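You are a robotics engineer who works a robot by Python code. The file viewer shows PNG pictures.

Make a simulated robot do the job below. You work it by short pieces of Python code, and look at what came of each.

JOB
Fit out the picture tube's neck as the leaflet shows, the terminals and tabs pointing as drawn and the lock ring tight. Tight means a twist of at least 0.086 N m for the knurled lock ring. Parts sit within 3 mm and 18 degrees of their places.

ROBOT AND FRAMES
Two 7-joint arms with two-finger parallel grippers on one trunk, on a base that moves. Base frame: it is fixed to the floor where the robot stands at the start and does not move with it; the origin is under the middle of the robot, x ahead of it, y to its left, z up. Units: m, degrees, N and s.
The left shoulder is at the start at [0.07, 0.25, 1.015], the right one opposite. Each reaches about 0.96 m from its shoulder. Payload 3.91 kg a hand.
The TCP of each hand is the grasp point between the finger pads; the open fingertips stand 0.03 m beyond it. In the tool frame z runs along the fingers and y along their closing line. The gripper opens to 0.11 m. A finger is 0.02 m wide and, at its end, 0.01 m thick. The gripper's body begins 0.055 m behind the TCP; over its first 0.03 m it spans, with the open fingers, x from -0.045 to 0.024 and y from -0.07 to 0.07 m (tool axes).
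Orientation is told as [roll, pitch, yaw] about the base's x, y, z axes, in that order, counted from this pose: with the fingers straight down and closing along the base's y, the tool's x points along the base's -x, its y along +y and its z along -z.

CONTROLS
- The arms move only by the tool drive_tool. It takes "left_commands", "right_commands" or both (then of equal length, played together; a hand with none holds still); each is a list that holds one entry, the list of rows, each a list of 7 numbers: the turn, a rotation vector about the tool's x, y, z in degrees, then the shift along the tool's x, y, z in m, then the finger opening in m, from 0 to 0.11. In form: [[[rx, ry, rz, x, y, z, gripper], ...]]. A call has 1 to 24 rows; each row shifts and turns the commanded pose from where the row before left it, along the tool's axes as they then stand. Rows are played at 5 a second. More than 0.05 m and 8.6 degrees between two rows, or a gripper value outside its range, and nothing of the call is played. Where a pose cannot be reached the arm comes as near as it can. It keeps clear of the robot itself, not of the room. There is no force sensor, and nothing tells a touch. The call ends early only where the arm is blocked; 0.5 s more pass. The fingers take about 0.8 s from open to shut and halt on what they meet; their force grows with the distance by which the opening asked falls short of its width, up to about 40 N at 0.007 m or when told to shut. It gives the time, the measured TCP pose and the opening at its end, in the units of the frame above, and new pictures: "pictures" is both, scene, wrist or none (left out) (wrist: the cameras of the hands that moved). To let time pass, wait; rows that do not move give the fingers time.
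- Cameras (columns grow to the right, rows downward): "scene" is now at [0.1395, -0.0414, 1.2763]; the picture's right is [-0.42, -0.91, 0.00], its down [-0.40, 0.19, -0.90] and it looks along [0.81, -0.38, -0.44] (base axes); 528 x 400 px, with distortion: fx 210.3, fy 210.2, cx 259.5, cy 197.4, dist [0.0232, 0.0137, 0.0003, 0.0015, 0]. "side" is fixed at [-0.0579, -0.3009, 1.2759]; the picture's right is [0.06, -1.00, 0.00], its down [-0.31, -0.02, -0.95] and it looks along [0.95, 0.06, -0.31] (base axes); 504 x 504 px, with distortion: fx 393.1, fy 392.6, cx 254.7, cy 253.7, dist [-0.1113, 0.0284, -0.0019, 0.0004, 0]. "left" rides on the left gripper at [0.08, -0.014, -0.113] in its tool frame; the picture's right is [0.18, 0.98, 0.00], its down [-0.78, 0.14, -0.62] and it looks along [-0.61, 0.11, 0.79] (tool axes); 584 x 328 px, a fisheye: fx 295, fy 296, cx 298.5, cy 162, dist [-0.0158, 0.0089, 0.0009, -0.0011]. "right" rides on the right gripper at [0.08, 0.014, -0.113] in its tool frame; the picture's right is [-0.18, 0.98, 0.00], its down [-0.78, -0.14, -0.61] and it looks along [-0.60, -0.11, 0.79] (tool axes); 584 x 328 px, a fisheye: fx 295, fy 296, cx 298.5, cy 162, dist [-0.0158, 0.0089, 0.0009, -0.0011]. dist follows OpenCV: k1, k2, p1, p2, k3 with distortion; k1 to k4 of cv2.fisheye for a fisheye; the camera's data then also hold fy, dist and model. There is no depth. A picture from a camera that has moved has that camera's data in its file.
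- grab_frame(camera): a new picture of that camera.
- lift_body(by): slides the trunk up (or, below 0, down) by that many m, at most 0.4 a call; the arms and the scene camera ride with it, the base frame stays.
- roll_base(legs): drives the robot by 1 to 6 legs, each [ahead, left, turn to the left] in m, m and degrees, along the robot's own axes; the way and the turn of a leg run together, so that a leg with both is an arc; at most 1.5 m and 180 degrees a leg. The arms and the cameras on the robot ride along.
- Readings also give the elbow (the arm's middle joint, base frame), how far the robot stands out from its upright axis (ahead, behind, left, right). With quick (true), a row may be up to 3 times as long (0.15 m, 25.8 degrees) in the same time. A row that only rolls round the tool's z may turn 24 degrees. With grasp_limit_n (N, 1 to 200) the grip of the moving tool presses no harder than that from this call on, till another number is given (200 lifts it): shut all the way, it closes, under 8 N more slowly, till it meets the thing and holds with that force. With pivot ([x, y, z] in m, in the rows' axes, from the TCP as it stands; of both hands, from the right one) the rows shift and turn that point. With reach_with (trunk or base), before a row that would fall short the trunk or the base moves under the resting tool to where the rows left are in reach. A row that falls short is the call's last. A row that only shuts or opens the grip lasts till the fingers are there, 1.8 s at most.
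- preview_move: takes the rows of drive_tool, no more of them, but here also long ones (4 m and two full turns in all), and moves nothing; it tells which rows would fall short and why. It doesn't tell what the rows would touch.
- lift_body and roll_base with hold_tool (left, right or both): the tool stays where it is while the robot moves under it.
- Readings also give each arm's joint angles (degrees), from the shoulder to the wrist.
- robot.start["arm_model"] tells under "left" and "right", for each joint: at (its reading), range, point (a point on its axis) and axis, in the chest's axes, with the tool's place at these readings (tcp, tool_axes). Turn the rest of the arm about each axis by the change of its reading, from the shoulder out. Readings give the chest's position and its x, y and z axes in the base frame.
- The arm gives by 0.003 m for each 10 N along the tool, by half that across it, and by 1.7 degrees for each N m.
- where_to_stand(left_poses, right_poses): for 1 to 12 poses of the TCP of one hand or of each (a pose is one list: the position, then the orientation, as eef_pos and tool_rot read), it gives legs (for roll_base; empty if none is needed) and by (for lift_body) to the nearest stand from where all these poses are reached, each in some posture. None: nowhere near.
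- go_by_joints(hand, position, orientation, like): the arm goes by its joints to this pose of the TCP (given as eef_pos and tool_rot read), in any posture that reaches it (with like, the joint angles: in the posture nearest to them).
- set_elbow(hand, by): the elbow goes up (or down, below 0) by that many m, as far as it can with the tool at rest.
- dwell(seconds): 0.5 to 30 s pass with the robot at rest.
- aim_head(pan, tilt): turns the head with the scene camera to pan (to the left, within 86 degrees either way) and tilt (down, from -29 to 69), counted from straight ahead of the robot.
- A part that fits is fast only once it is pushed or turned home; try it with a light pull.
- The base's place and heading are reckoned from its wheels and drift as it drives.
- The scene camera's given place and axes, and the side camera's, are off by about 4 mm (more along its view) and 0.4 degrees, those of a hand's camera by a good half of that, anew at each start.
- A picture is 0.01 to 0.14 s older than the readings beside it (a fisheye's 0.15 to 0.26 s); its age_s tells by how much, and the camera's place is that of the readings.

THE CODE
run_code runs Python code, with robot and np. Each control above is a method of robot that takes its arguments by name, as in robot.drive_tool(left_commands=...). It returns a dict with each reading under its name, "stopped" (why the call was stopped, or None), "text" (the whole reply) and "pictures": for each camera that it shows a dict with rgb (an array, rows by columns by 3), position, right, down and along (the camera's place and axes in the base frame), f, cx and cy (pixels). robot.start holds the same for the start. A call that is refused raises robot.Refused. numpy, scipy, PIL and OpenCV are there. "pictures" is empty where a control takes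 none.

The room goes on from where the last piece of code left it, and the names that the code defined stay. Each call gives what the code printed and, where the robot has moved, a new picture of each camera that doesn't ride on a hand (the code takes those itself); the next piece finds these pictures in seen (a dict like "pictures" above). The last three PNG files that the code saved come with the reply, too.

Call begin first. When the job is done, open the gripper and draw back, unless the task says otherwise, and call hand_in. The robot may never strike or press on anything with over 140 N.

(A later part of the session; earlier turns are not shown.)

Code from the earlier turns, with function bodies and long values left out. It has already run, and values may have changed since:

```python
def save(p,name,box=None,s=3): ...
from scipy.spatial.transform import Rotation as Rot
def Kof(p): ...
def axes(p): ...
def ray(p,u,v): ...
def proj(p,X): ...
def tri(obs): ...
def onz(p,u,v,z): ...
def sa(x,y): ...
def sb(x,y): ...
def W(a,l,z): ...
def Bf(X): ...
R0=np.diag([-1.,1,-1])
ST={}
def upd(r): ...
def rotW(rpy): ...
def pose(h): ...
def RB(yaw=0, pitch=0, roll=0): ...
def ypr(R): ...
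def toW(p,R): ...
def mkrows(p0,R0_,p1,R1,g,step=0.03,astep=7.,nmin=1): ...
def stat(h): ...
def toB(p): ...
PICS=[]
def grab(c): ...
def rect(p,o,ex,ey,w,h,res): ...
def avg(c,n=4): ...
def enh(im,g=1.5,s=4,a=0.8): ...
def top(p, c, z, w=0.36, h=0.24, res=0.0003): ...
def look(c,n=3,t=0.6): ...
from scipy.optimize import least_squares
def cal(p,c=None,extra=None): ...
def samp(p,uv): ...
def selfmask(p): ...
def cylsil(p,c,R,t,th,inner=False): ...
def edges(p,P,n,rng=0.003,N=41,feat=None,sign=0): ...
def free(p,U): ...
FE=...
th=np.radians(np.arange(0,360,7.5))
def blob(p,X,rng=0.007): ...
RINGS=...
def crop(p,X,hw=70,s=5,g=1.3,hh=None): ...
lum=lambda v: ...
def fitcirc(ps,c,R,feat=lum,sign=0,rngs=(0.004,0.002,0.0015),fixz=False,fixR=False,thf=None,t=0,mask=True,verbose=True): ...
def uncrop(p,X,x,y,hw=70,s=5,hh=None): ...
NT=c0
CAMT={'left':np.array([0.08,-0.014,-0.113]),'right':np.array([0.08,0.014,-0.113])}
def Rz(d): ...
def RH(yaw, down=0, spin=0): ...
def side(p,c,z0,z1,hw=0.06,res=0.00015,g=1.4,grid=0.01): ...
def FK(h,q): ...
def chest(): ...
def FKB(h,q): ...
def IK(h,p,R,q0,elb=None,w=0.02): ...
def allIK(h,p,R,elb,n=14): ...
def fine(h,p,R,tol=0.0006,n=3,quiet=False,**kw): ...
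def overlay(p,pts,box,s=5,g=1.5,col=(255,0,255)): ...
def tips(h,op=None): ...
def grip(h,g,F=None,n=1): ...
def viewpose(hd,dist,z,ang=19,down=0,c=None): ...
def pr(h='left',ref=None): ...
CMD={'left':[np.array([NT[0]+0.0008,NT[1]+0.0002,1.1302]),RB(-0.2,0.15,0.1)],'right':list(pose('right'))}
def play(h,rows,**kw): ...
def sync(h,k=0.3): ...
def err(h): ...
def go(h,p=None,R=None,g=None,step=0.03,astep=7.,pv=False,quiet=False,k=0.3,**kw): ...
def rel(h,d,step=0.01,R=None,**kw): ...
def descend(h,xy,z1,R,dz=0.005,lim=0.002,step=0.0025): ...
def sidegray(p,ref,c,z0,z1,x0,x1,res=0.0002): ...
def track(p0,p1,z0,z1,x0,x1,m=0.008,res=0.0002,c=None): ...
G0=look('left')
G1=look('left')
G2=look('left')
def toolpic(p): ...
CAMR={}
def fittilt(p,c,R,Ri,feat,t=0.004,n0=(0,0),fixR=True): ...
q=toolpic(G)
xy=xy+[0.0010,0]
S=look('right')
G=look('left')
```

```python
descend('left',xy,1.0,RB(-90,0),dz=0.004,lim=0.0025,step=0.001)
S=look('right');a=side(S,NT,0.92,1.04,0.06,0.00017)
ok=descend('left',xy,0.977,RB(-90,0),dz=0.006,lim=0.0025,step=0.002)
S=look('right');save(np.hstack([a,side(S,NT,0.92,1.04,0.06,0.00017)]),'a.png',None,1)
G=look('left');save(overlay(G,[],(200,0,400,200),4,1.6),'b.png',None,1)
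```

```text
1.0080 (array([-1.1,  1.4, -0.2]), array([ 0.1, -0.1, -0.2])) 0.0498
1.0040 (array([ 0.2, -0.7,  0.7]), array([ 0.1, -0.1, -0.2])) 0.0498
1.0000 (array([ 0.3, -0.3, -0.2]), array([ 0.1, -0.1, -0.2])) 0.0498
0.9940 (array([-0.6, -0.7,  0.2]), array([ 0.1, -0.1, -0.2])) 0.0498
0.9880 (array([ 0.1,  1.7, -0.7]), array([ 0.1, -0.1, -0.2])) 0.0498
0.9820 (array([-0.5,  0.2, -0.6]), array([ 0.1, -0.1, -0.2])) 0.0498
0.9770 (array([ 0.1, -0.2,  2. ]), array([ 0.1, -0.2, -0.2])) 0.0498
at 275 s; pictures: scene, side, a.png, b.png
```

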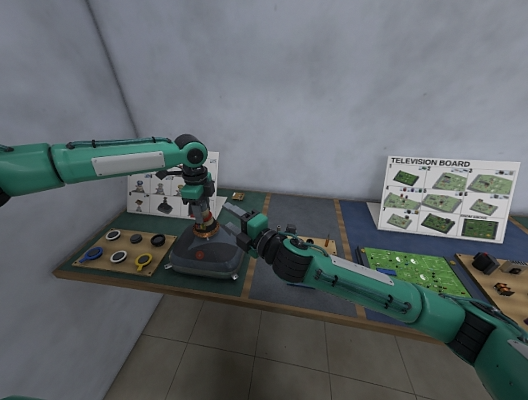

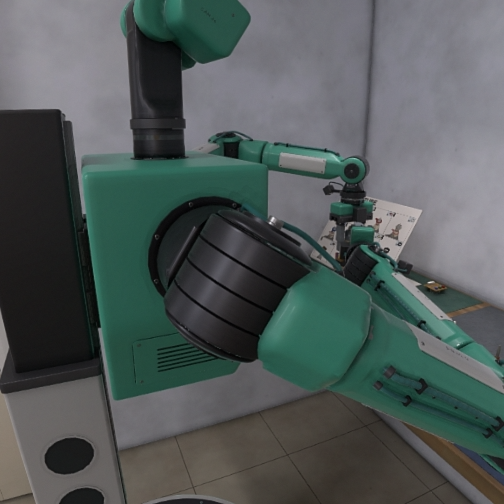

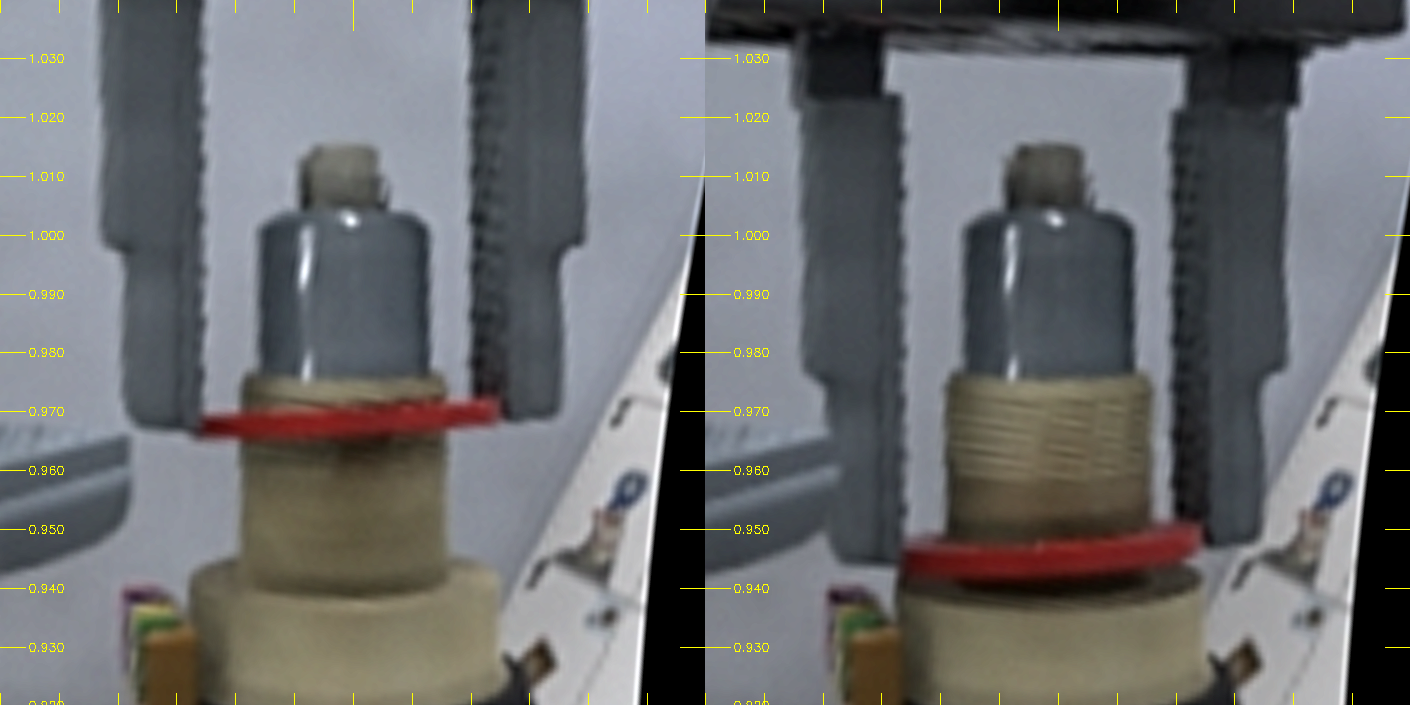

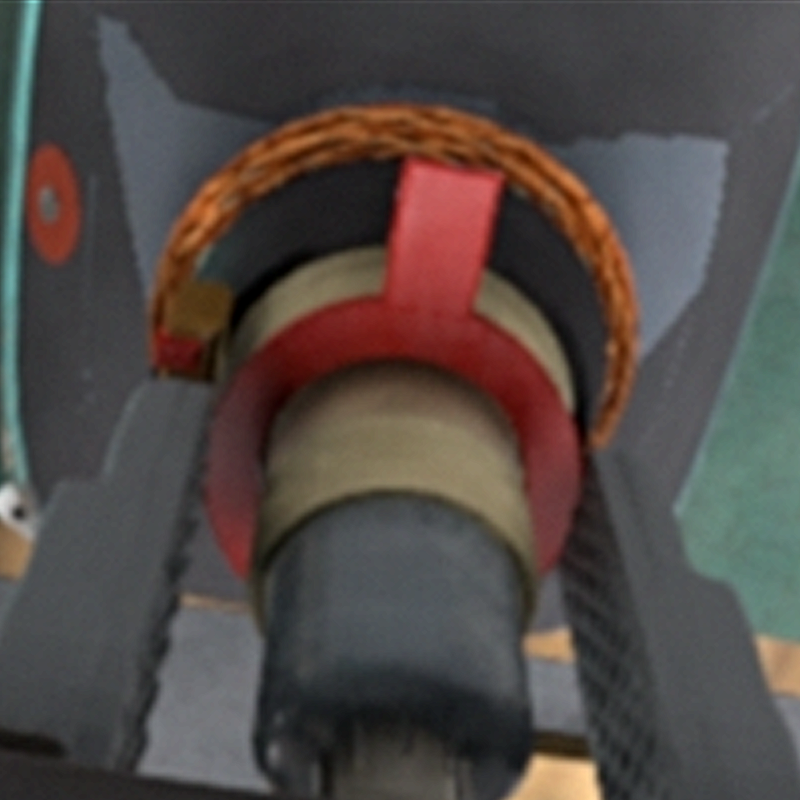

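```python
go('left',[*xy,0.9752],RB(-90,0),step=0.001,k=0)
grip('left',0.068)
go('left',[*xy,1.075],RB(-90,0),step=0.02)
S=look('right');save(side(S,NT,0.92,1.02,0.06,0.00015),'a.png',None,1)
p=look('left');save(enh(top(cal(p),NT,0.945,0.14,0.14,0.0002),1.4,5),'b.png',None,1)
def ringin(p,nm,z,t=0.0035,c0=(0,0)):
    q=toolpic(p);return fitcirc([q],[*c0,z],RINGS[nm][3],feat=FE[nm],sign=-1,fixz=True,t=t,mask=False,rngs=(0.004,0.002,0.0015))
def approach(nm,yaw,zg=0.807):
    c=RINGS[nm];R=RB(yaw,0)
    go('left',[c[0],c[1],0.95],R,astep=8);go('left',[c[0],c[1],0.825],R,step=0.025,g=0.066)
    p=look('left');cc,_=ringin(p,nm,c[2]-CMD['left'][0][2]);d=Rz(yaw)@np.array([cc[0],cc[1]-0.0007,0]);print('offset',d*1e3)
    im=enh(top(cal(p),c,c[2],0.12,0.12,0.0002),1.4,5)
    go('left',[*(CMD['left'][0]+d)[:2],zg],R,step=0.006,k=0)
    G=look('left');x=fittilt(G,[0,0,c[2]-zg],c[3],0.018,FE[nm],t=0.0035);ringin(G,nm,c[2]-zg)
    return im,G
go('left',[0.87,0.90,1.075],RB(0,0),astep=8)
im,G0=approach('w2',0)
save(np.hstack([im,overlay(G0,[],(200,20,400,220),3,1.6)]),'c.png',None,1)
```

```text
(array([-0.7, -0.4,  1.3]), array([ 0.2, -0.1, -0.2])) left p [0.8994 0.6447 0.9765] ypr [-90.2  -0.2   0.1] open 0.0499 elb [0.634 0.907 1.21 ] q [106.6, 48.6, -107.9, 98.2, 99.9, -83.3, -41.9] t 275.2  
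left p [0.8992 0.6459 0.9734] ypr [-90.2  -0.1   0. ] open 0.0677 elb [0.636 0.904 1.207] q [106.5, 48.6, -107.9, 98.2, 99.9, -83.2, -42.0] t 276.3  
(array([0.6, 1.4, 1.3]), array([ 0.1, -0. , -0.2])) left p [0.9007 0.6465 1.0763] ypr [-90.2  -0.1   0. ] open 0.0677 elb [0.628 0.902 1.243] q [113.2, 47.8, -103.1, 95.0, 105.6, -92.9, -43.4] t 277.7  
(array([-0.3,  1.2,  1.5]), array([ 0.2, -0.3,  0.1])) left p [0.8697 0.9012 1.0765] ypr [0.1 0.3 0.2] open 0.0677 elb [0.508 0.987 1.21 ] q [120.7, 69.1, -110.5, 86.6, 99.6, -98.5, 17.3] t 281.8  
(array([-0.7, -0.5,  0.3]), array([ 0.1, -0.2, -0.1])) left p [0.827  0.9555 0.9503] ypr [-0.1  0.2  0.1] open 0.0677 elb [0.458 1.01  1.161] q [111.4, 79.4, -113.8, 91.4, 93.5, -86.9, 12.0] t 283.2  
(array([-0.7,  0.2, -1.3]), array([-0.2, -0.1, -0.1])) left p [0.827  0.9561 0.8237] ypr [-0.1  0.1 -0.2] open 0.0663 elb [0.479 1.004 1.148] q [99.3, 76.3, -120.0, 88.1, 93.0, -68.9, 11.6] t 285.0  
circle [ 0.0008 -0.0003 -0.0407] R 0.0246 [(48, 0.13)]
offset [ 0.8498 -1.0033  0.    ]
(array([ 0.7,  0.7, -1.2]), array([-0.2, -0.1, -0.1])) left p [0.8291 0.9558 0.8058] ypr [-0.1  0.1 -0.2] open 0.0663 elb [0.486 1.004 1.14 ] q [96.3, 75.5, -118.8, 87.2, 92.8, -67.2, 11.6] t 286.6  
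centre mm [ -0.6   0.9 -22.7] tilt [0.2 0.2] Ri 18.31 res 0.16
circle [-0.0004  0.0009 -0.0231] R 0.0246 [(48, 0.14)]
at 287 s; pictures: scene, side, a.png, b.png, c.png
```

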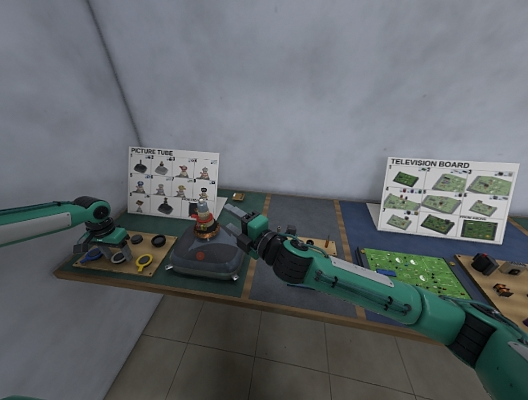

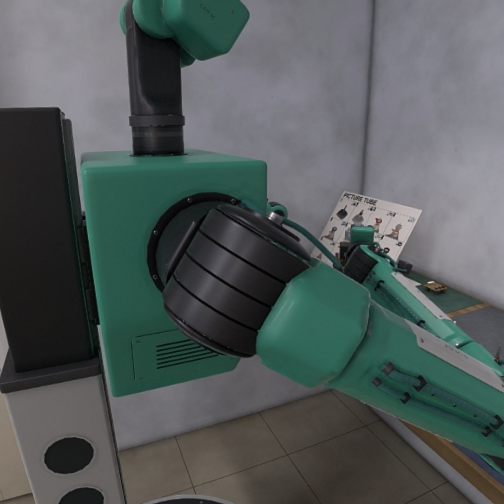

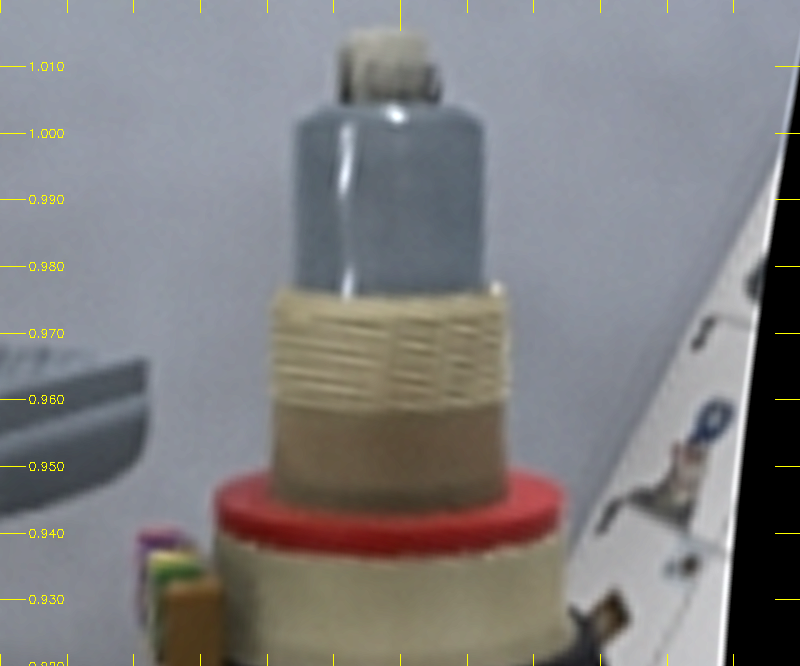

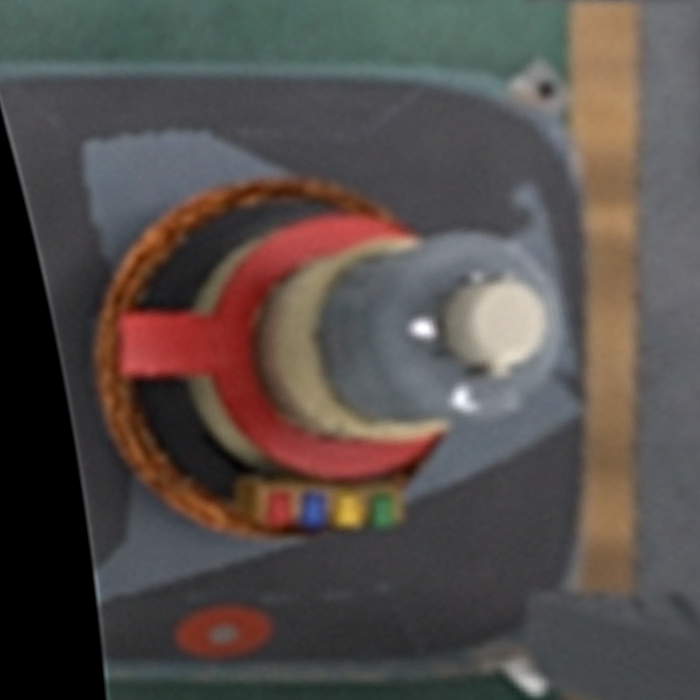

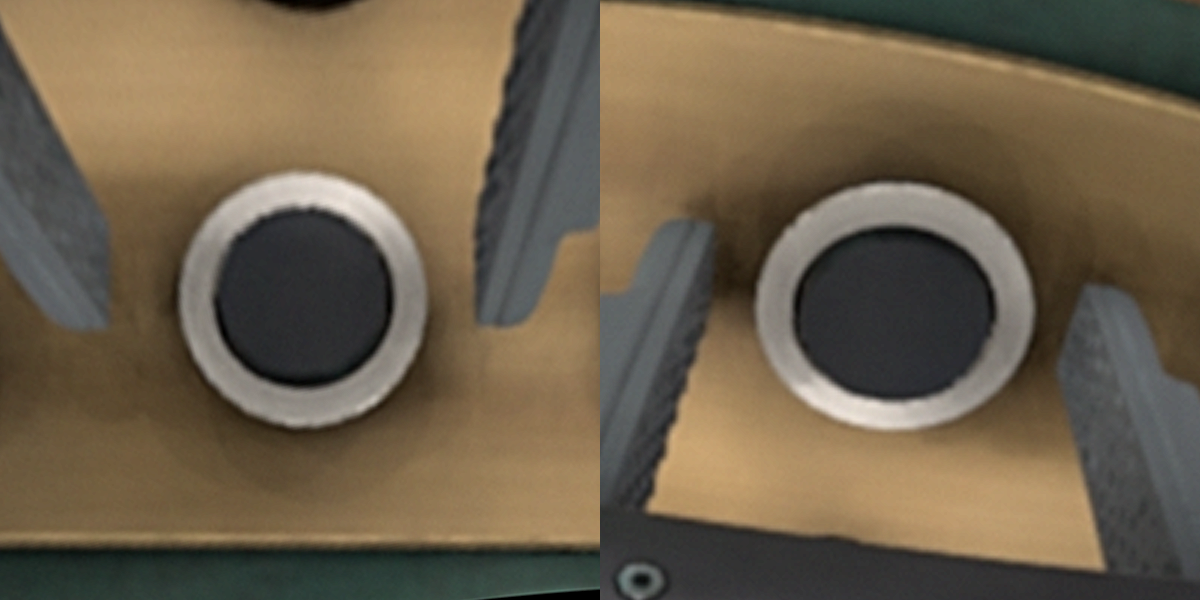

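```python
def lift(nm,F=10):
    grip('left',0.0,F);G1=look('left');x1=fittilt(G1,[0,0,-0.023],RINGS[nm][3],0.018,FE[nm],t=0.0035)
    rel('left',[0,0,0.010],step=0.001);rel('left',[0,0,0.02],step=0.005);G2=look('left');x2=fittilt(G2,[0,0,-0.024],RINGS[nm][3],0.018,FE[nm],t=0.0035);stat('left')
    return np.hstack([overlay(p,[],(200,20,400,220),3,1.6) for p in(G1,G2)]),x2
im,x2=lift('w2');save(im,'a.png',None,1)
if ST['left_opening']>0.04:
    go('left',[0.85,0.95,1.075],RB(0,0),step=0.025)
    go('left',[NT[0],NT[1],1.075],RB(-90,0),astep=7)
    go('left',[NT[0],NT[1],1.055],RB(-90,0),step=0.01)
    S=look('right');save(side(S,NT,0.96,1.07,0.06,0.00015),'b.png',None,1)
    G=look('left');save(overlay(G,[],(200,0,400,200),4,1.6),'c.png',None,1)
```

```text
left p [0.8288 0.9541 0.8073] ypr [ 0.  -0.2 -0. ] open 0.0471 elb [0.489 1.002 1.142] q [96.2, 75.2, -118.7, 86.9, 92.9, -67.5, 11.6] t 289.2  
centre mm [ -0.9   0.8 -22. ] tilt [ 0.2 -0. ] Ri 18.33 res 0.2
centre mm [ -1.    0.9 -22. ] tilt [1.5 0.1] Ri 18.24 res 0.17
left p [0.8281 0.9538 0.8369] ypr [ 0.  -0.2 -0. ] open 0.0471 elb [0.479 1.006 1.149] q [98.5, 76.9, -116.7, 88.8, 92.4, -71.8, 12.0] t 293.8  
(array([ 1.2,  0.9, -1.3]), array([-0. ,  0.2,  0. ])) left p [0.8512 0.9509 1.0737] ypr [ 0.  -0.2 -0. ] open 0.0471 elb [0.486 0.997 1.194] q [118.8, 73.3, -107.3, 83.9, 96.9, -101.1, 10.9] t 296.2  
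(array([-1.9, -1.8,  0.9]), array([ 0.2, -0.1, -0.1])) left p [0.8986 0.6431 1.0759] ypr [-90.1  -0.2   0.1] open 0.0471 elb [0.629 0.901 1.24 ] q [112.2, 47.9, -101.4, 95.5, 104.8, -93.8, -42.4] t 299.3  
(array([ 0.1, -0.4, -0.6]), array([ 0. , -0.2,  0.2])) left p [0.9005 0.6445 1.0544] ypr [-89.8  -0.    0.2] open 0.0471 elb [0.629 0.904 1.231] q [111.6, 48.0, -103.3, 95.9, 104.2, -91.4, -42.5] t 300.2
at 301 s; pictures: scene, side, a.png, b.png, c.png
```

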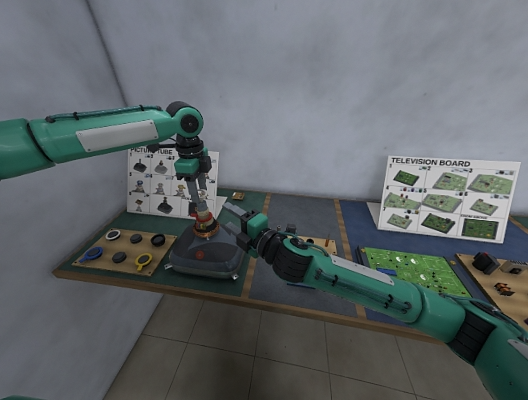

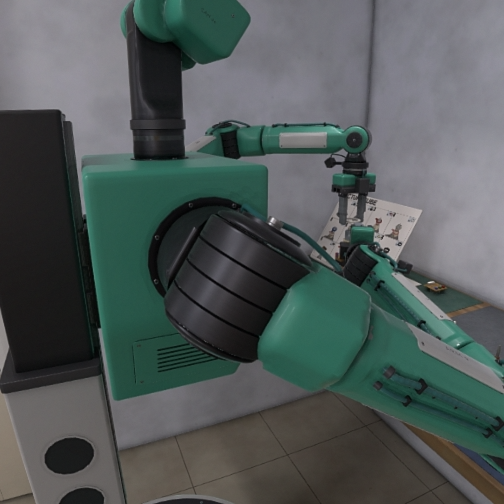

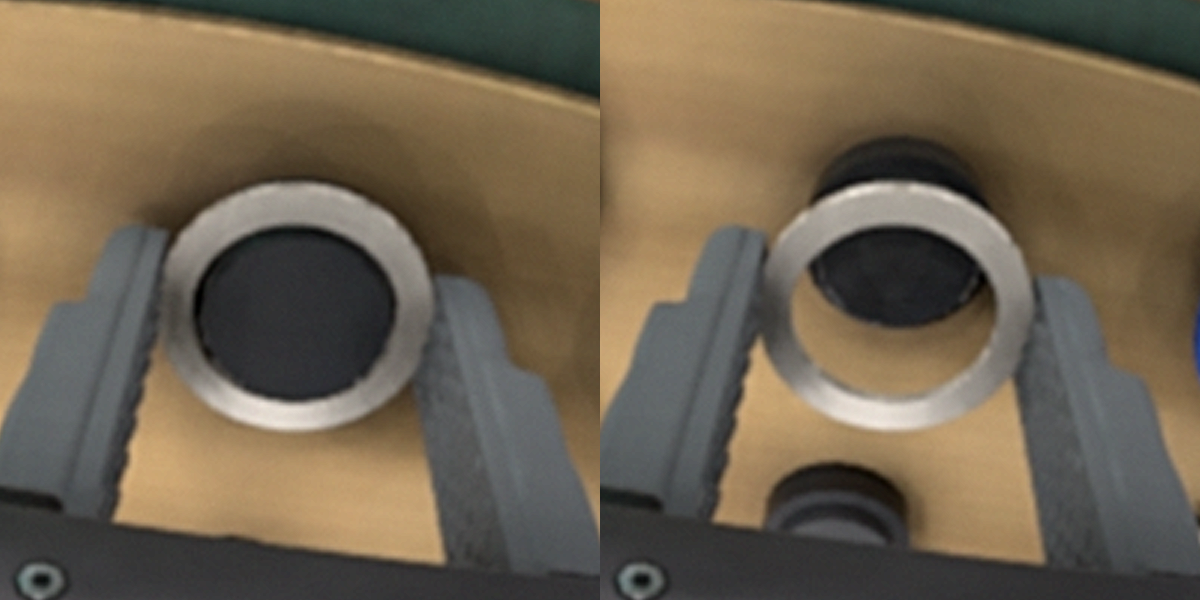

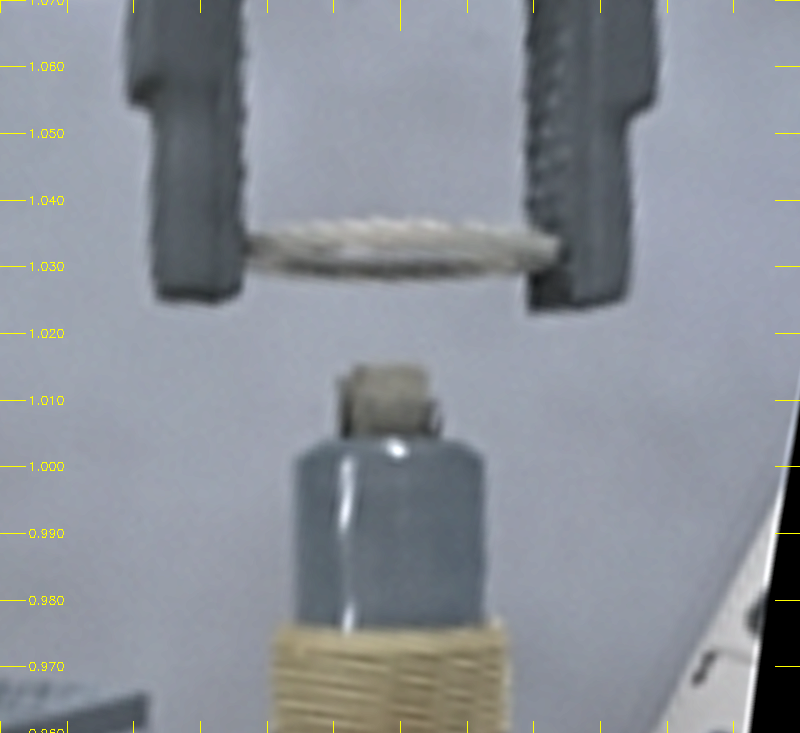

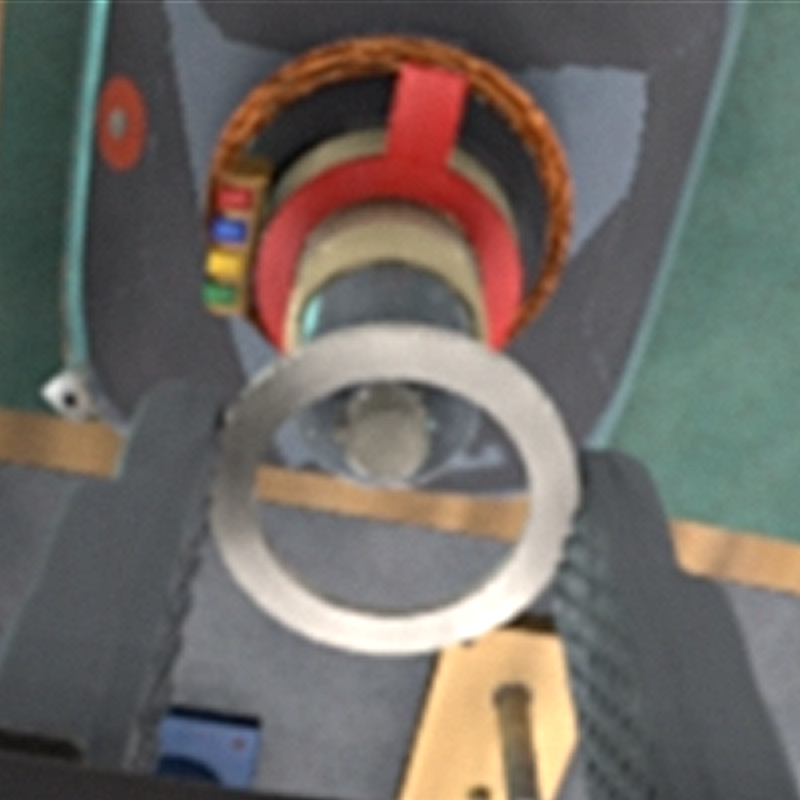

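```python
q=toolpic(G);sp=onz(q,200+387/4,450/4,1.0155-1.0548);print('spigot in tool',sp*1e3)
d=Rz(-90)@np.array([sp[0]-x2[0],sp[1]-x2[1],0]);print(d*1e3)
xy=CMD['left'][0][:2]+[-0.0016,0.0008]
go('left',[*xy,1.05],RB(-90,0),step=0.003,k=0)
go('left',[*xy,1.005],RB(-90,0),step=0.004,k=0)
S=look('right');save(side(S,NT,0.93,1.03,0.06,0.00012),'a.png',None,1)
G=look('left');save(overlay(G,[],(200,0,400,200),4,1.6),'b.png',None,1)
```

```text
spigot in tool [  0.1666   0.2057 -39.3   ]
[-0.6712 -1.1629  0.    ]
(array([ 1.6,  1.4, -0.5]), array([-0.1, -0.2,  0.2])) left p [0.9005 0.6469 1.0495] ypr [-89.8   0.1   0.2] open 0.0471 elb [0.632 0.906 1.228] q [111.2, 48.3, -103.3, 96.4, 103.8, -91.0, -42.3] t 302.2  
(array([ 1.6,  0.2, -1.5]), array([ 0. , -0.2,  0.1])) left p [0.9004 0.6458 1.0035] ypr [-89.9  -0.    0.2] open 0.0471 elb [0.631 0.905 1.212] q [107.2, 48.8, -104.8, 98.0, 100.6, -86.7, -41.5] t 305.1
at 306 s; pictures: scene, side, a.png, b.png
```

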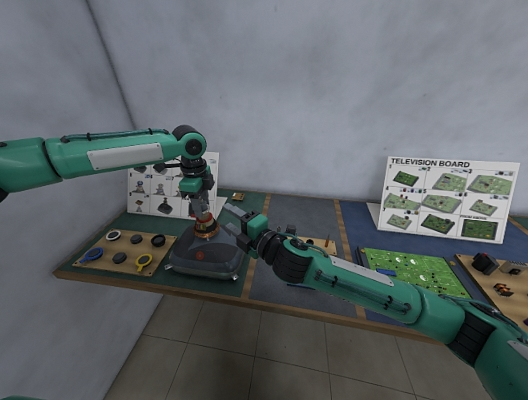

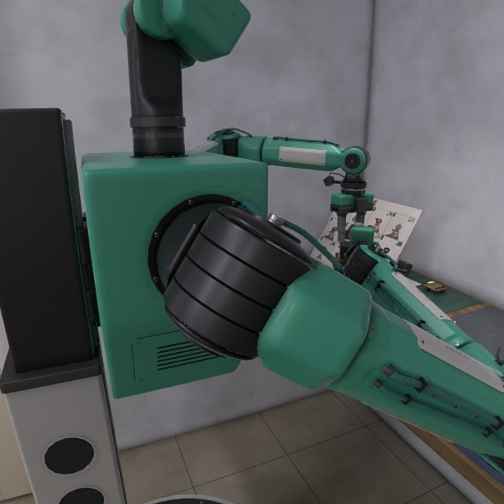

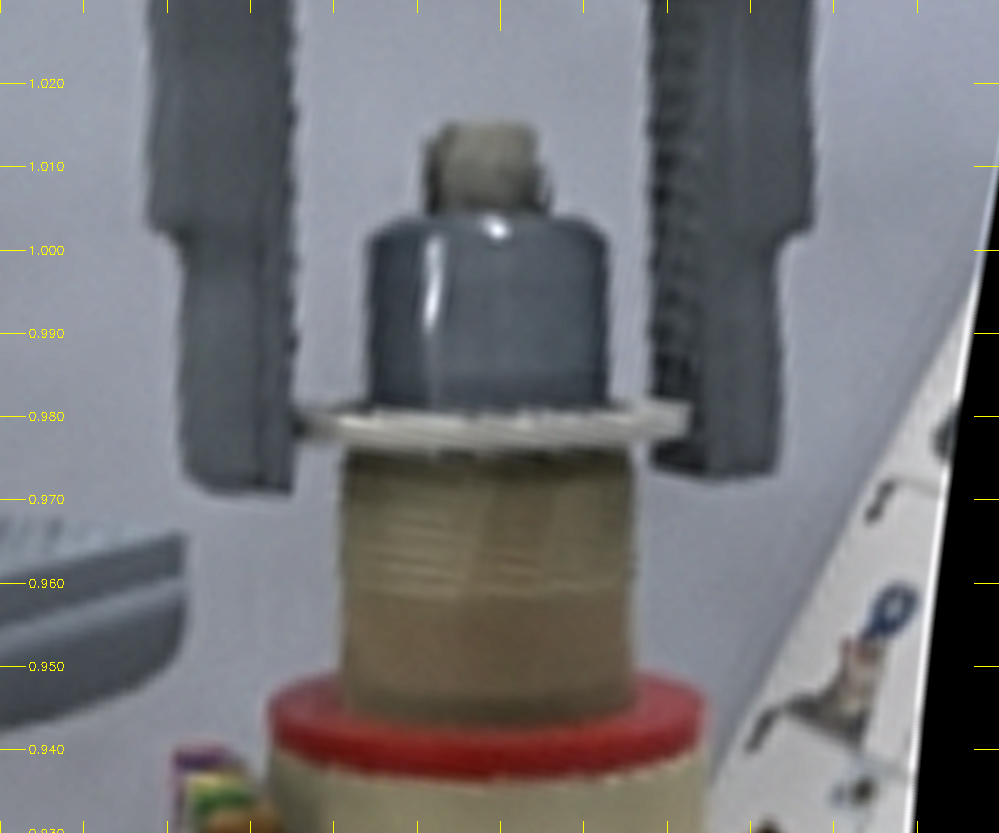

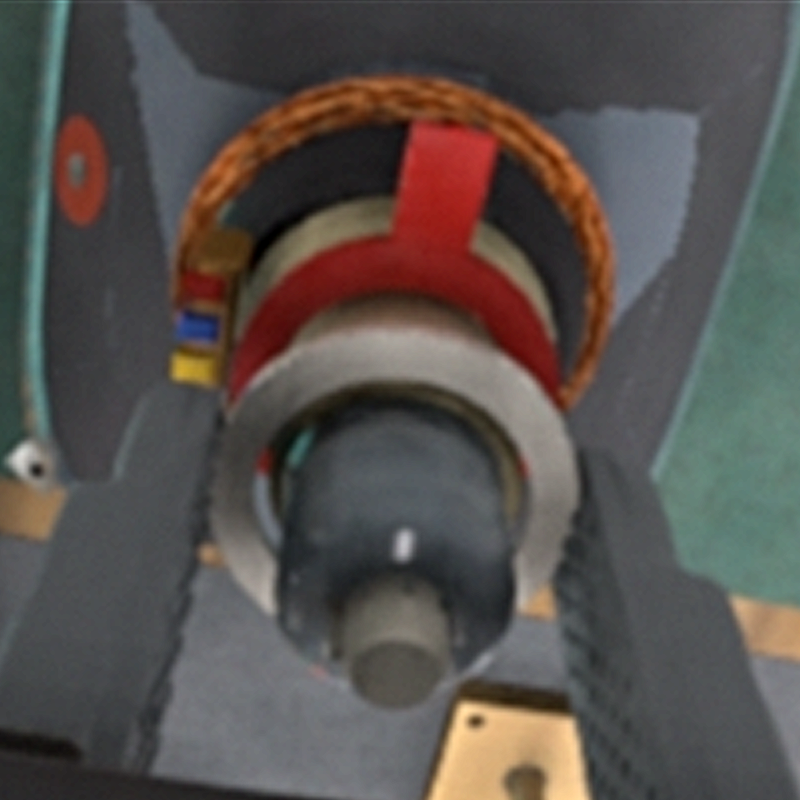

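```python
xy=xy+[0.0002,-0.0002]
descend('left',xy,0.997,RB(-90,0),dz=0.004,lim=0.0025,step=0.001)
S=look('right');a=side(S,NT,0.92,1.02,0.05,0.00015)
ok=descend('left',xy,0.9805,RB(-90,0),dz=0.006,lim=0.0025,step=0.002)
S=look('right');save(np.hstack([a,side(S,NT,0.92,1.02,0.05,0.00015)]),'a.png',None,1)
```

```text
1.0010 (array([ 0.3, -0.6, -0.4]), array([-0.1, -0.2,  0.1])) 0.0471
0.9970 (array([ 0.9, -0.2, -1.4]), array([-0.3,  0.4,  0.1])) 0.0471
0.9910 (array([ 1.6, -0.8, -1.3]), array([-0.3,  0.4,  0.1])) 0.0471
0.9850 (array([-0.8, -0.9, -1.2]), array([-0.2,  0.4,  0.1])) 0.0471
0.9805 (array([ 0.5,  0.3, -1.3]), array([-0.2,  0.4,  0.1])) 0.0471
at 313 s; pictures: scene, side, a.png
```

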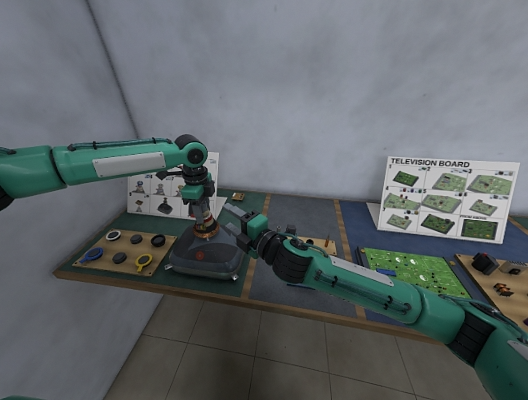

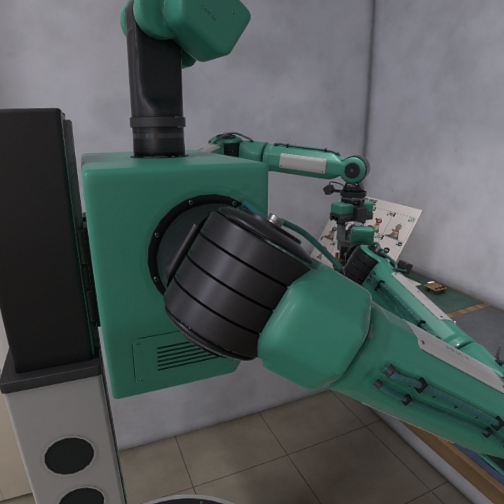

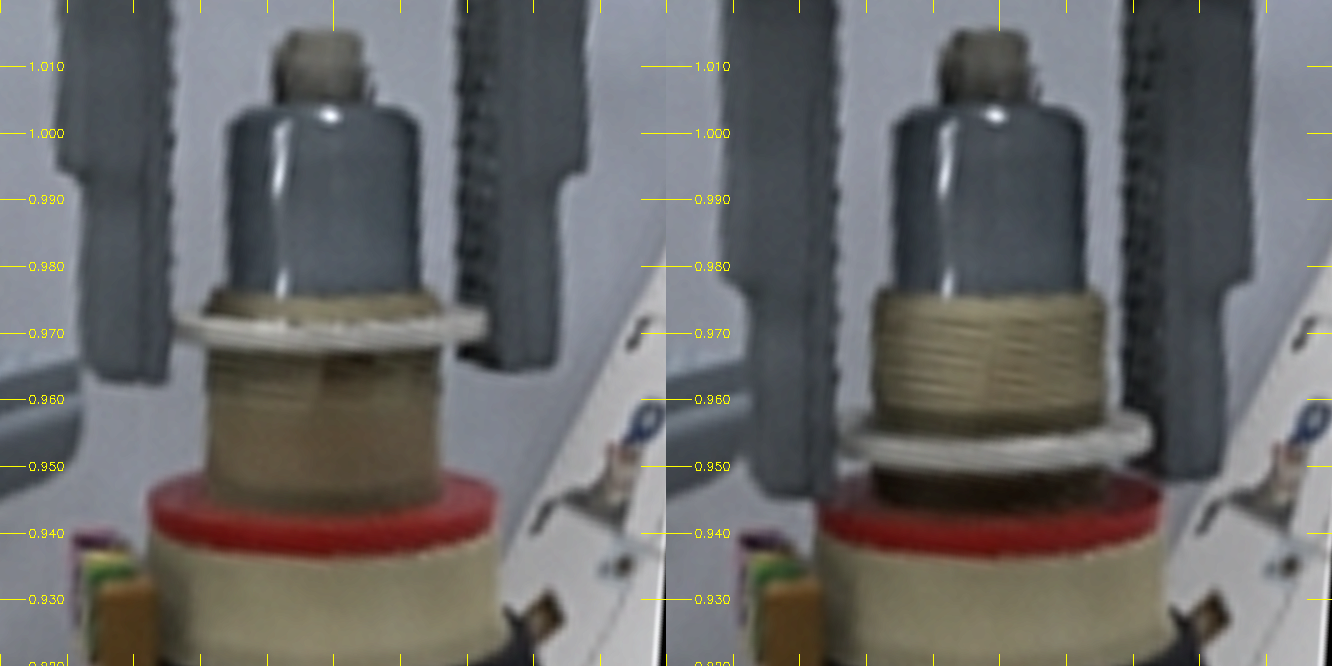

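```python
grip('left',0.066)
go('left',[*xy,1.075],RB(-90,0),step=0.02)
S=look('right');save(side(S,NT,0.92,1.02,0.06,0.00015),'a.png',None,1)
go('left',[0.86,0.93,1.075],RB(-20,0),astep=8)
go('left',[0.84,1.0,0.97],RB(-20,0));print(ST['stands out'],Bf(list(ST['robot x, y, heading'][:2])+[0]))
im,G0=approach('blue',-20,0.809);print(ST['stands out'])
save(np.hstack([im,overlay(G0,[],(200,20,400,220),3,1.6)]),'c.png',None,1)
```

```text
left p [0.9    0.6461 0.979 ] ypr [-89.8   0.3  -0.4] open 0.066 elb [0.636 0.907 1.2  ] q [104.7, 49.0, -105.0, 98.0, 99.3, -84.9, -41.7] t 314.1  
(array([ 1.,  1., -1.]), array([-0.3,  0.4,  0.2])) left p [0.9    0.6463 1.074 ] ypr [-89.8   0.3  -0.4] open 0.066 elb [0.63  0.904 1.235] q [112.1, 47.8, -101.5, 94.7, 105.3, -93.8, -43.0] t 315.7  
(array([ 1.4, -1.3, -0.3]), array([ 0.2, -0.2, -0.2])) left p [0.8614 0.9287 1.0747] ypr [-20.2   0.1   0.2] open 0.066 elb [0.5   0.994 1.201] q [120.2, 71.2, -109.4, 84.7, 98.3, -99.8, -6.7] t 318.9  
(array([-1.9, -0.2, -0.1]), array([-0.1,  0.1, -0.2])) left p [0.8381 0.9998 0.9699] ypr [-20.2  -0.1  -0.1] open 0.066 elb [0.464 1.008 1.164] q [115.2, 77.8, -115.9, 82.7, 95.2, -89.4, -15.6] t 320.4  
[0.588, 0.29, 0.703, 0.429] [0.2872 0.3746 0.    ]
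(array([-0.5,  1. ,  1.2]), array([-0.2,  0.1, -0.2])) left p [0.8279 1.0527 0.9512] ypr [-20.2  -0.   -0.2] open 0.066 elb [0.455 1.014 1.154] q [112.4, 79.5, -115.2, 76.4, 94.6, -87.8, -23.3] t 321.2  
(array([ 0.1, -0.4, -2. ]), array([-0.1,  0.1, -0.2])) left p [0.8285 1.0512 0.823 ] ypr [-20.2  -0.1  -0.1] open 0.066 elb [0.48  1.006 1.138] q [97.4, 76.6, -118.2, 73.4, 97.9, -70.4, -24.3] t 322.8  
circle [ 0.0022 -0.0007 -0.0405] R 0.0265 [(45, 0.19)]
offset [ 1.5753 -2.0483  0.    ]
(array([ 0.3,  0.8, -0.9]), array([-0.1,  0.1, -0.2])) left p [0.8303 1.0503 0.8081] ypr [-20.2  -0.1  -0.1] open 0.066 elb [0.481 1.004 1.133] q [95.4, 75.8, -118.3, 72.6, 98.5, -68.4, -24.3] t 324.3  
centre mm [ -0.5   0.4 -23.7] tilt [0.7 0.4] Ri 18.52 res 0.29
circle [ 0.0001  0.0006 -0.0251] R 0.0265 [(45, 0.21)]
[0.579, 0.29, 0.746, 0.429]
at 325 s; pictures: scene, side, a.png, c.png
```

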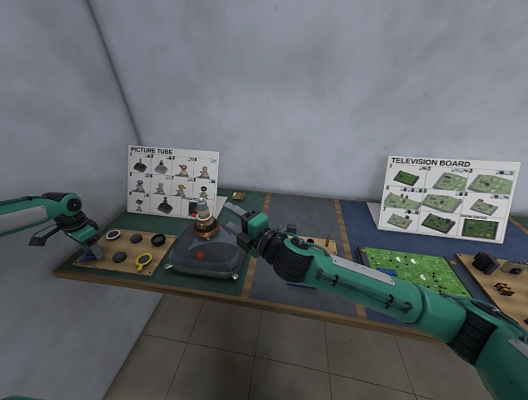

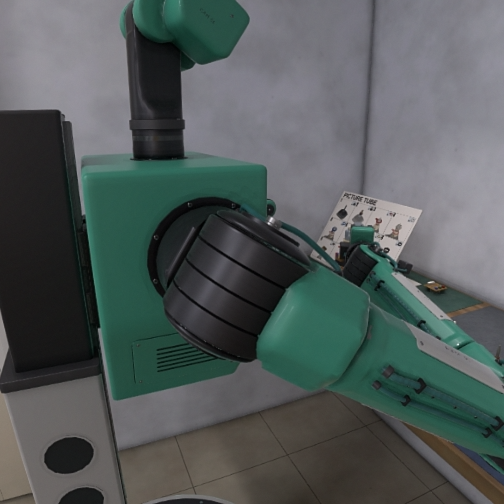

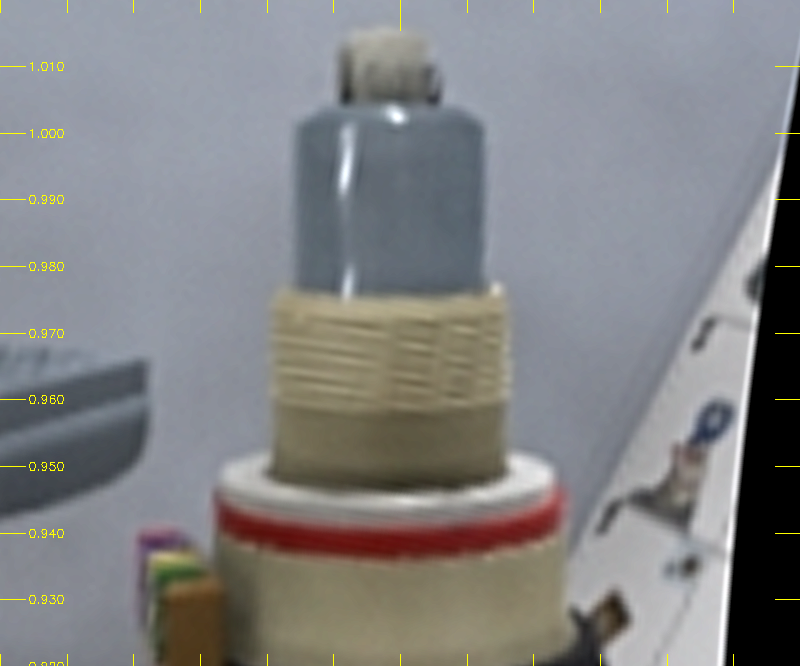

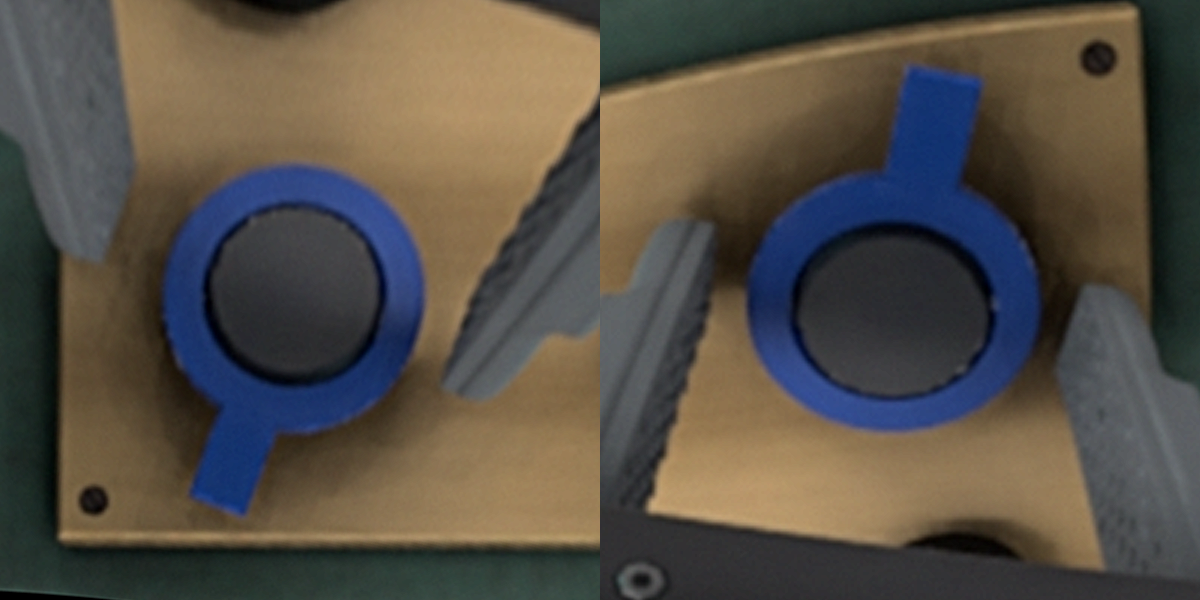

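```python
im,x2=lift('blue');save(im,'a.png',None,1)
def over(yaw,x2,z=1.008):
    off=Rz(yaw)@np.array([x2[0],x2[1]-0.0007,0])
    xy=NT[:2]+NOFF-off[:2]
    go('left',[*xy,1.075],RB(yaw,0),astep=7)
    go('left',[*xy,1.05],RB(yaw,0),step=0.008)
    go('left',[*xy,z],RB(yaw,0),step=0.004,k=0)
    S=look('right');a=side(S,NT,0.93,1.03,0.055,0.00014)
    G=look('left');b=overlay(G,[],(200,0,400,200),3.57,1.6)
    save(np.hstack([a[:714],b[:714]]),'b.png',None,1);return xy,G
NOFF=np.array([-0.0004,0.0])
if ST['left_opening']>0.04:
    go('left',[0.85,1.0,1.0],RB(-15,0),step=0.025)
    go('left',[0.87,0.88,1.075],RB(0,0),step=0.025)
    xy,G=over(0,x2,1.010)
```

```text
left p [0.8306 1.05   0.8086] ypr [-19.9  -0.2   0.1] open 0.0498 elb [0.481 1.004 1.133] q [95.3, 75.8, -118.1, 72.7, 98.3, -68.5, -23.9] t 327.0  
centre mm [ -0.4   0.8 -24.7] tilt [ 0.6 -0.1] Ri 18.5 res 0.32
centre mm [ -0.4   0.9 -24.7] tilt [-0.2  0.3] Ri 18.65 res 0.28
left p [0.8316 1.0502 0.8392] ypr [-19.9  -0.2   0. ] open 0.0498 elb [0.475 1.007 1.139] q [98.0, 77.2, -116.1, 74.3, 96.7, -72.8, -23.3] t 331.9  
(array([ 1.5,  1.2, -0.8]), array([-0.1, -0.2,  0.3])) left p [0.8515 1.0012 0.9992] ypr [-14.7   0.2   0. ] open 0.0498 elb [0.475 1.005 1.174] q [117.4, 75.6, -115.1, 80.0, 96.0, -92.2, -10.8] t 333.8  
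(array([-0.3, -0.9,  1.1]), array([-0. , -0.1,  0. ])) left p [0.8697 0.8791 1.0761] ypr [0.  0.1 0. ] open 0.0498 elb [0.512 0.984 1.214] q [120.9, 68.2, -111.2, 88.6, 100.7, -97.8, 20.0] t 335.4  
(array([-1.2,  0.4, -0.9]), array([0.2, 0. , 0. ])) left p [0.8993 0.6451 1.0741] ypr [ 0.  -0.   0.2] open 0.0498 elb [0.623 0.899 1.261] q [117.4, 47.0, -109.1, 95.5, 108.0, -89.9, 46.2] t 337.4  
(array([-0.6,  0.9, -1.5]), array([-0.,  0.,  0.])) left p [0.8998 0.6455 1.0485] ypr [ 0. -0.  0.] open 0.0498 elb [0.628 0.899 1.25 ] q [115.1, 47.3, -109.5, 96.3, 106.3, -87.7, 46.7] t 338.5  
(array([ 0.5, -0.7, -1.9]), array([-0.,  0.,  0.])) left p [0.9009 0.644  1.0081] ypr [ 0. -0.  0.] open 0.0498 elb [0.631 0.899 1.236] q [112.9, 47.4, -111.8, 97.4, 104.4, -83.7, 47.2] t 341.0
at 342 s; pictures: scene, side, a.png, b.png
```

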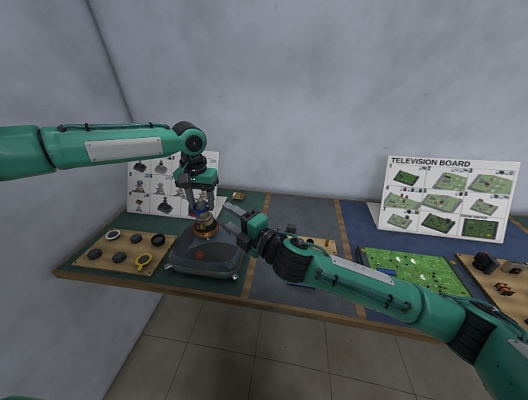

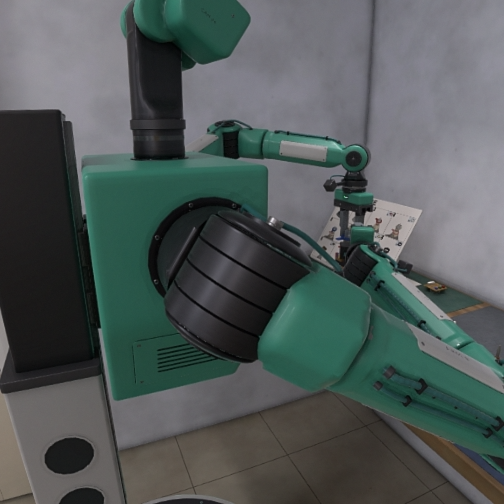

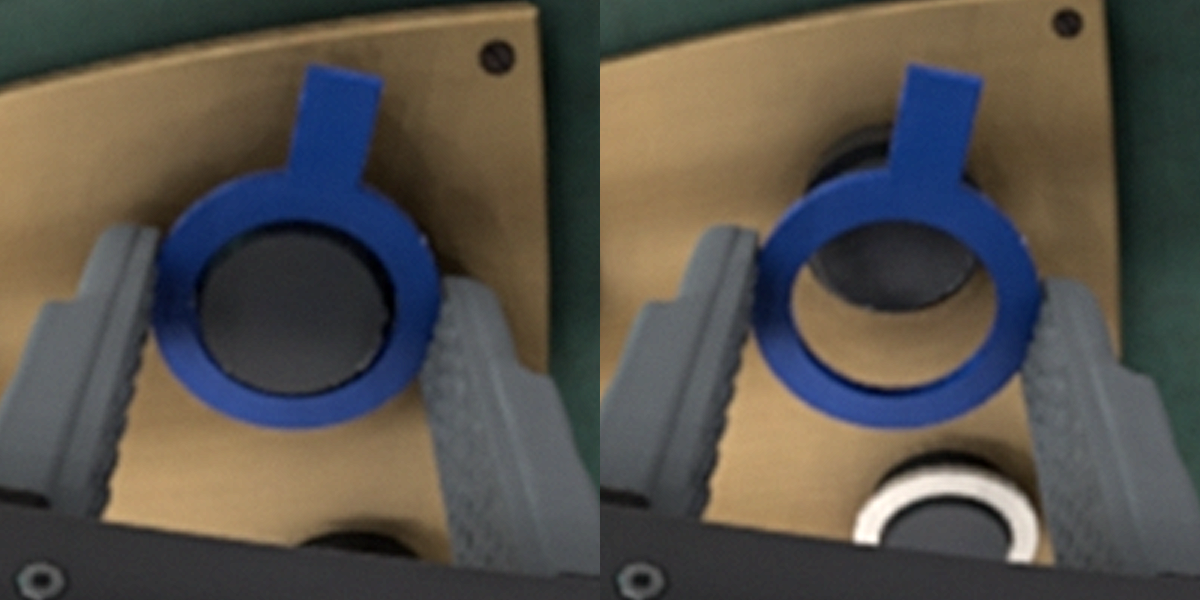

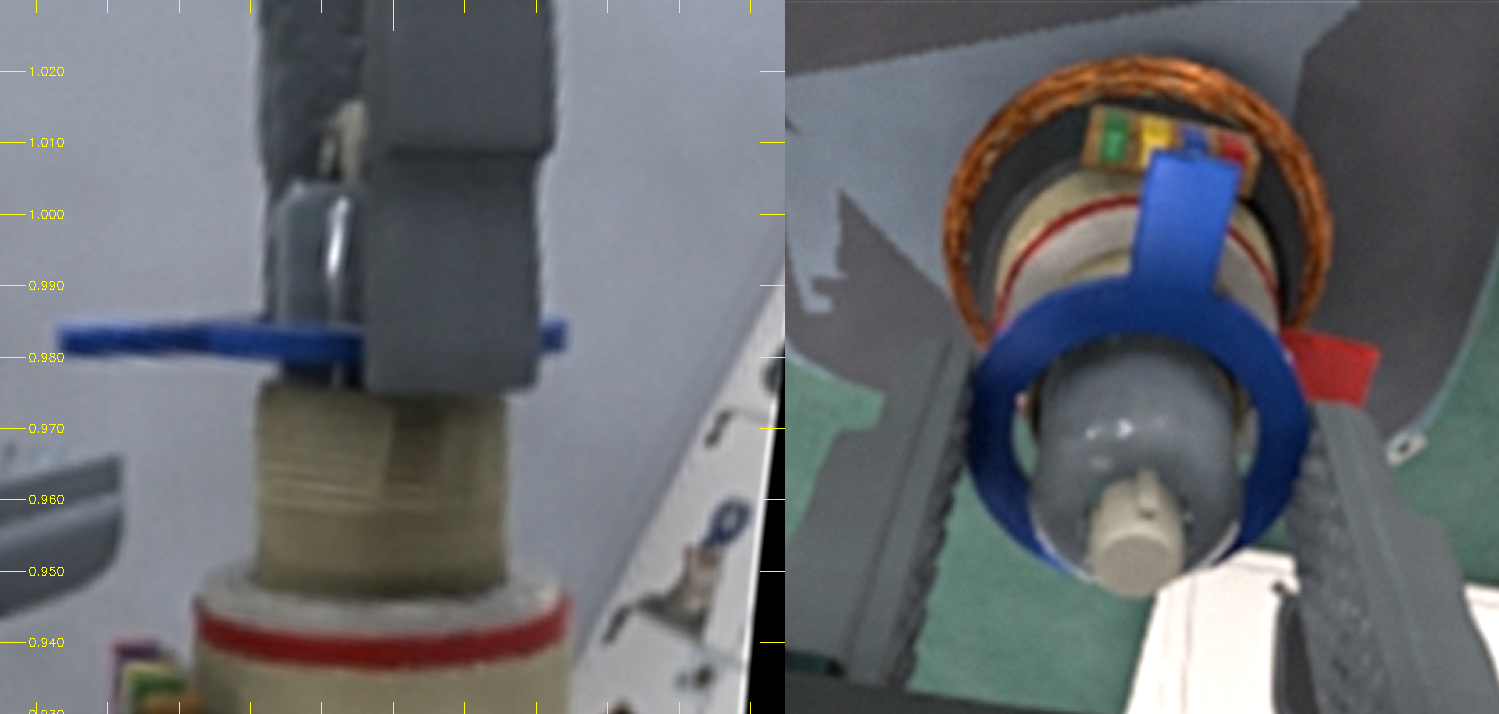

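```python
xy=xy+[0.0002,0]
descend('left',xy,1.000,RB(0,0),dz=0.005,lim=0.002,step=0.001)
S=look('right');a=side(S,NT,0.92,1.02,0.05,0.00015)
ok=descend('left',xy,0.980,RB(0,0),dz=0.007,lim=0.002,step=0.002)
S=look('right');save(np.hstack([a,side(S,NT,0.92,1.02,0.05,0.00015)]),'a.png',None,1)
```

```text
1.0050 (array([-0.7, -0.2, -0.1]), array([-0.,  0.,  0.])) 0.0498
1.0000 (array([ 1. ,  0.4, -1.1]), array([-0.,  0.,  0.])) 0.0498
0.9930 (array([ 1. , -0.6, -0.2]), array([-0.,  0.,  0.])) 0.0498
0.9860 (array([-0.9,  0.8, -0.7]), array([-0.,  0.,  0.])) 0.0498
0.9800 (array([-0.6,  1.1, -1.3]), array([0., 0., 0.])) 0.0498
at 349 s; pictures: scene, side, a.png
```

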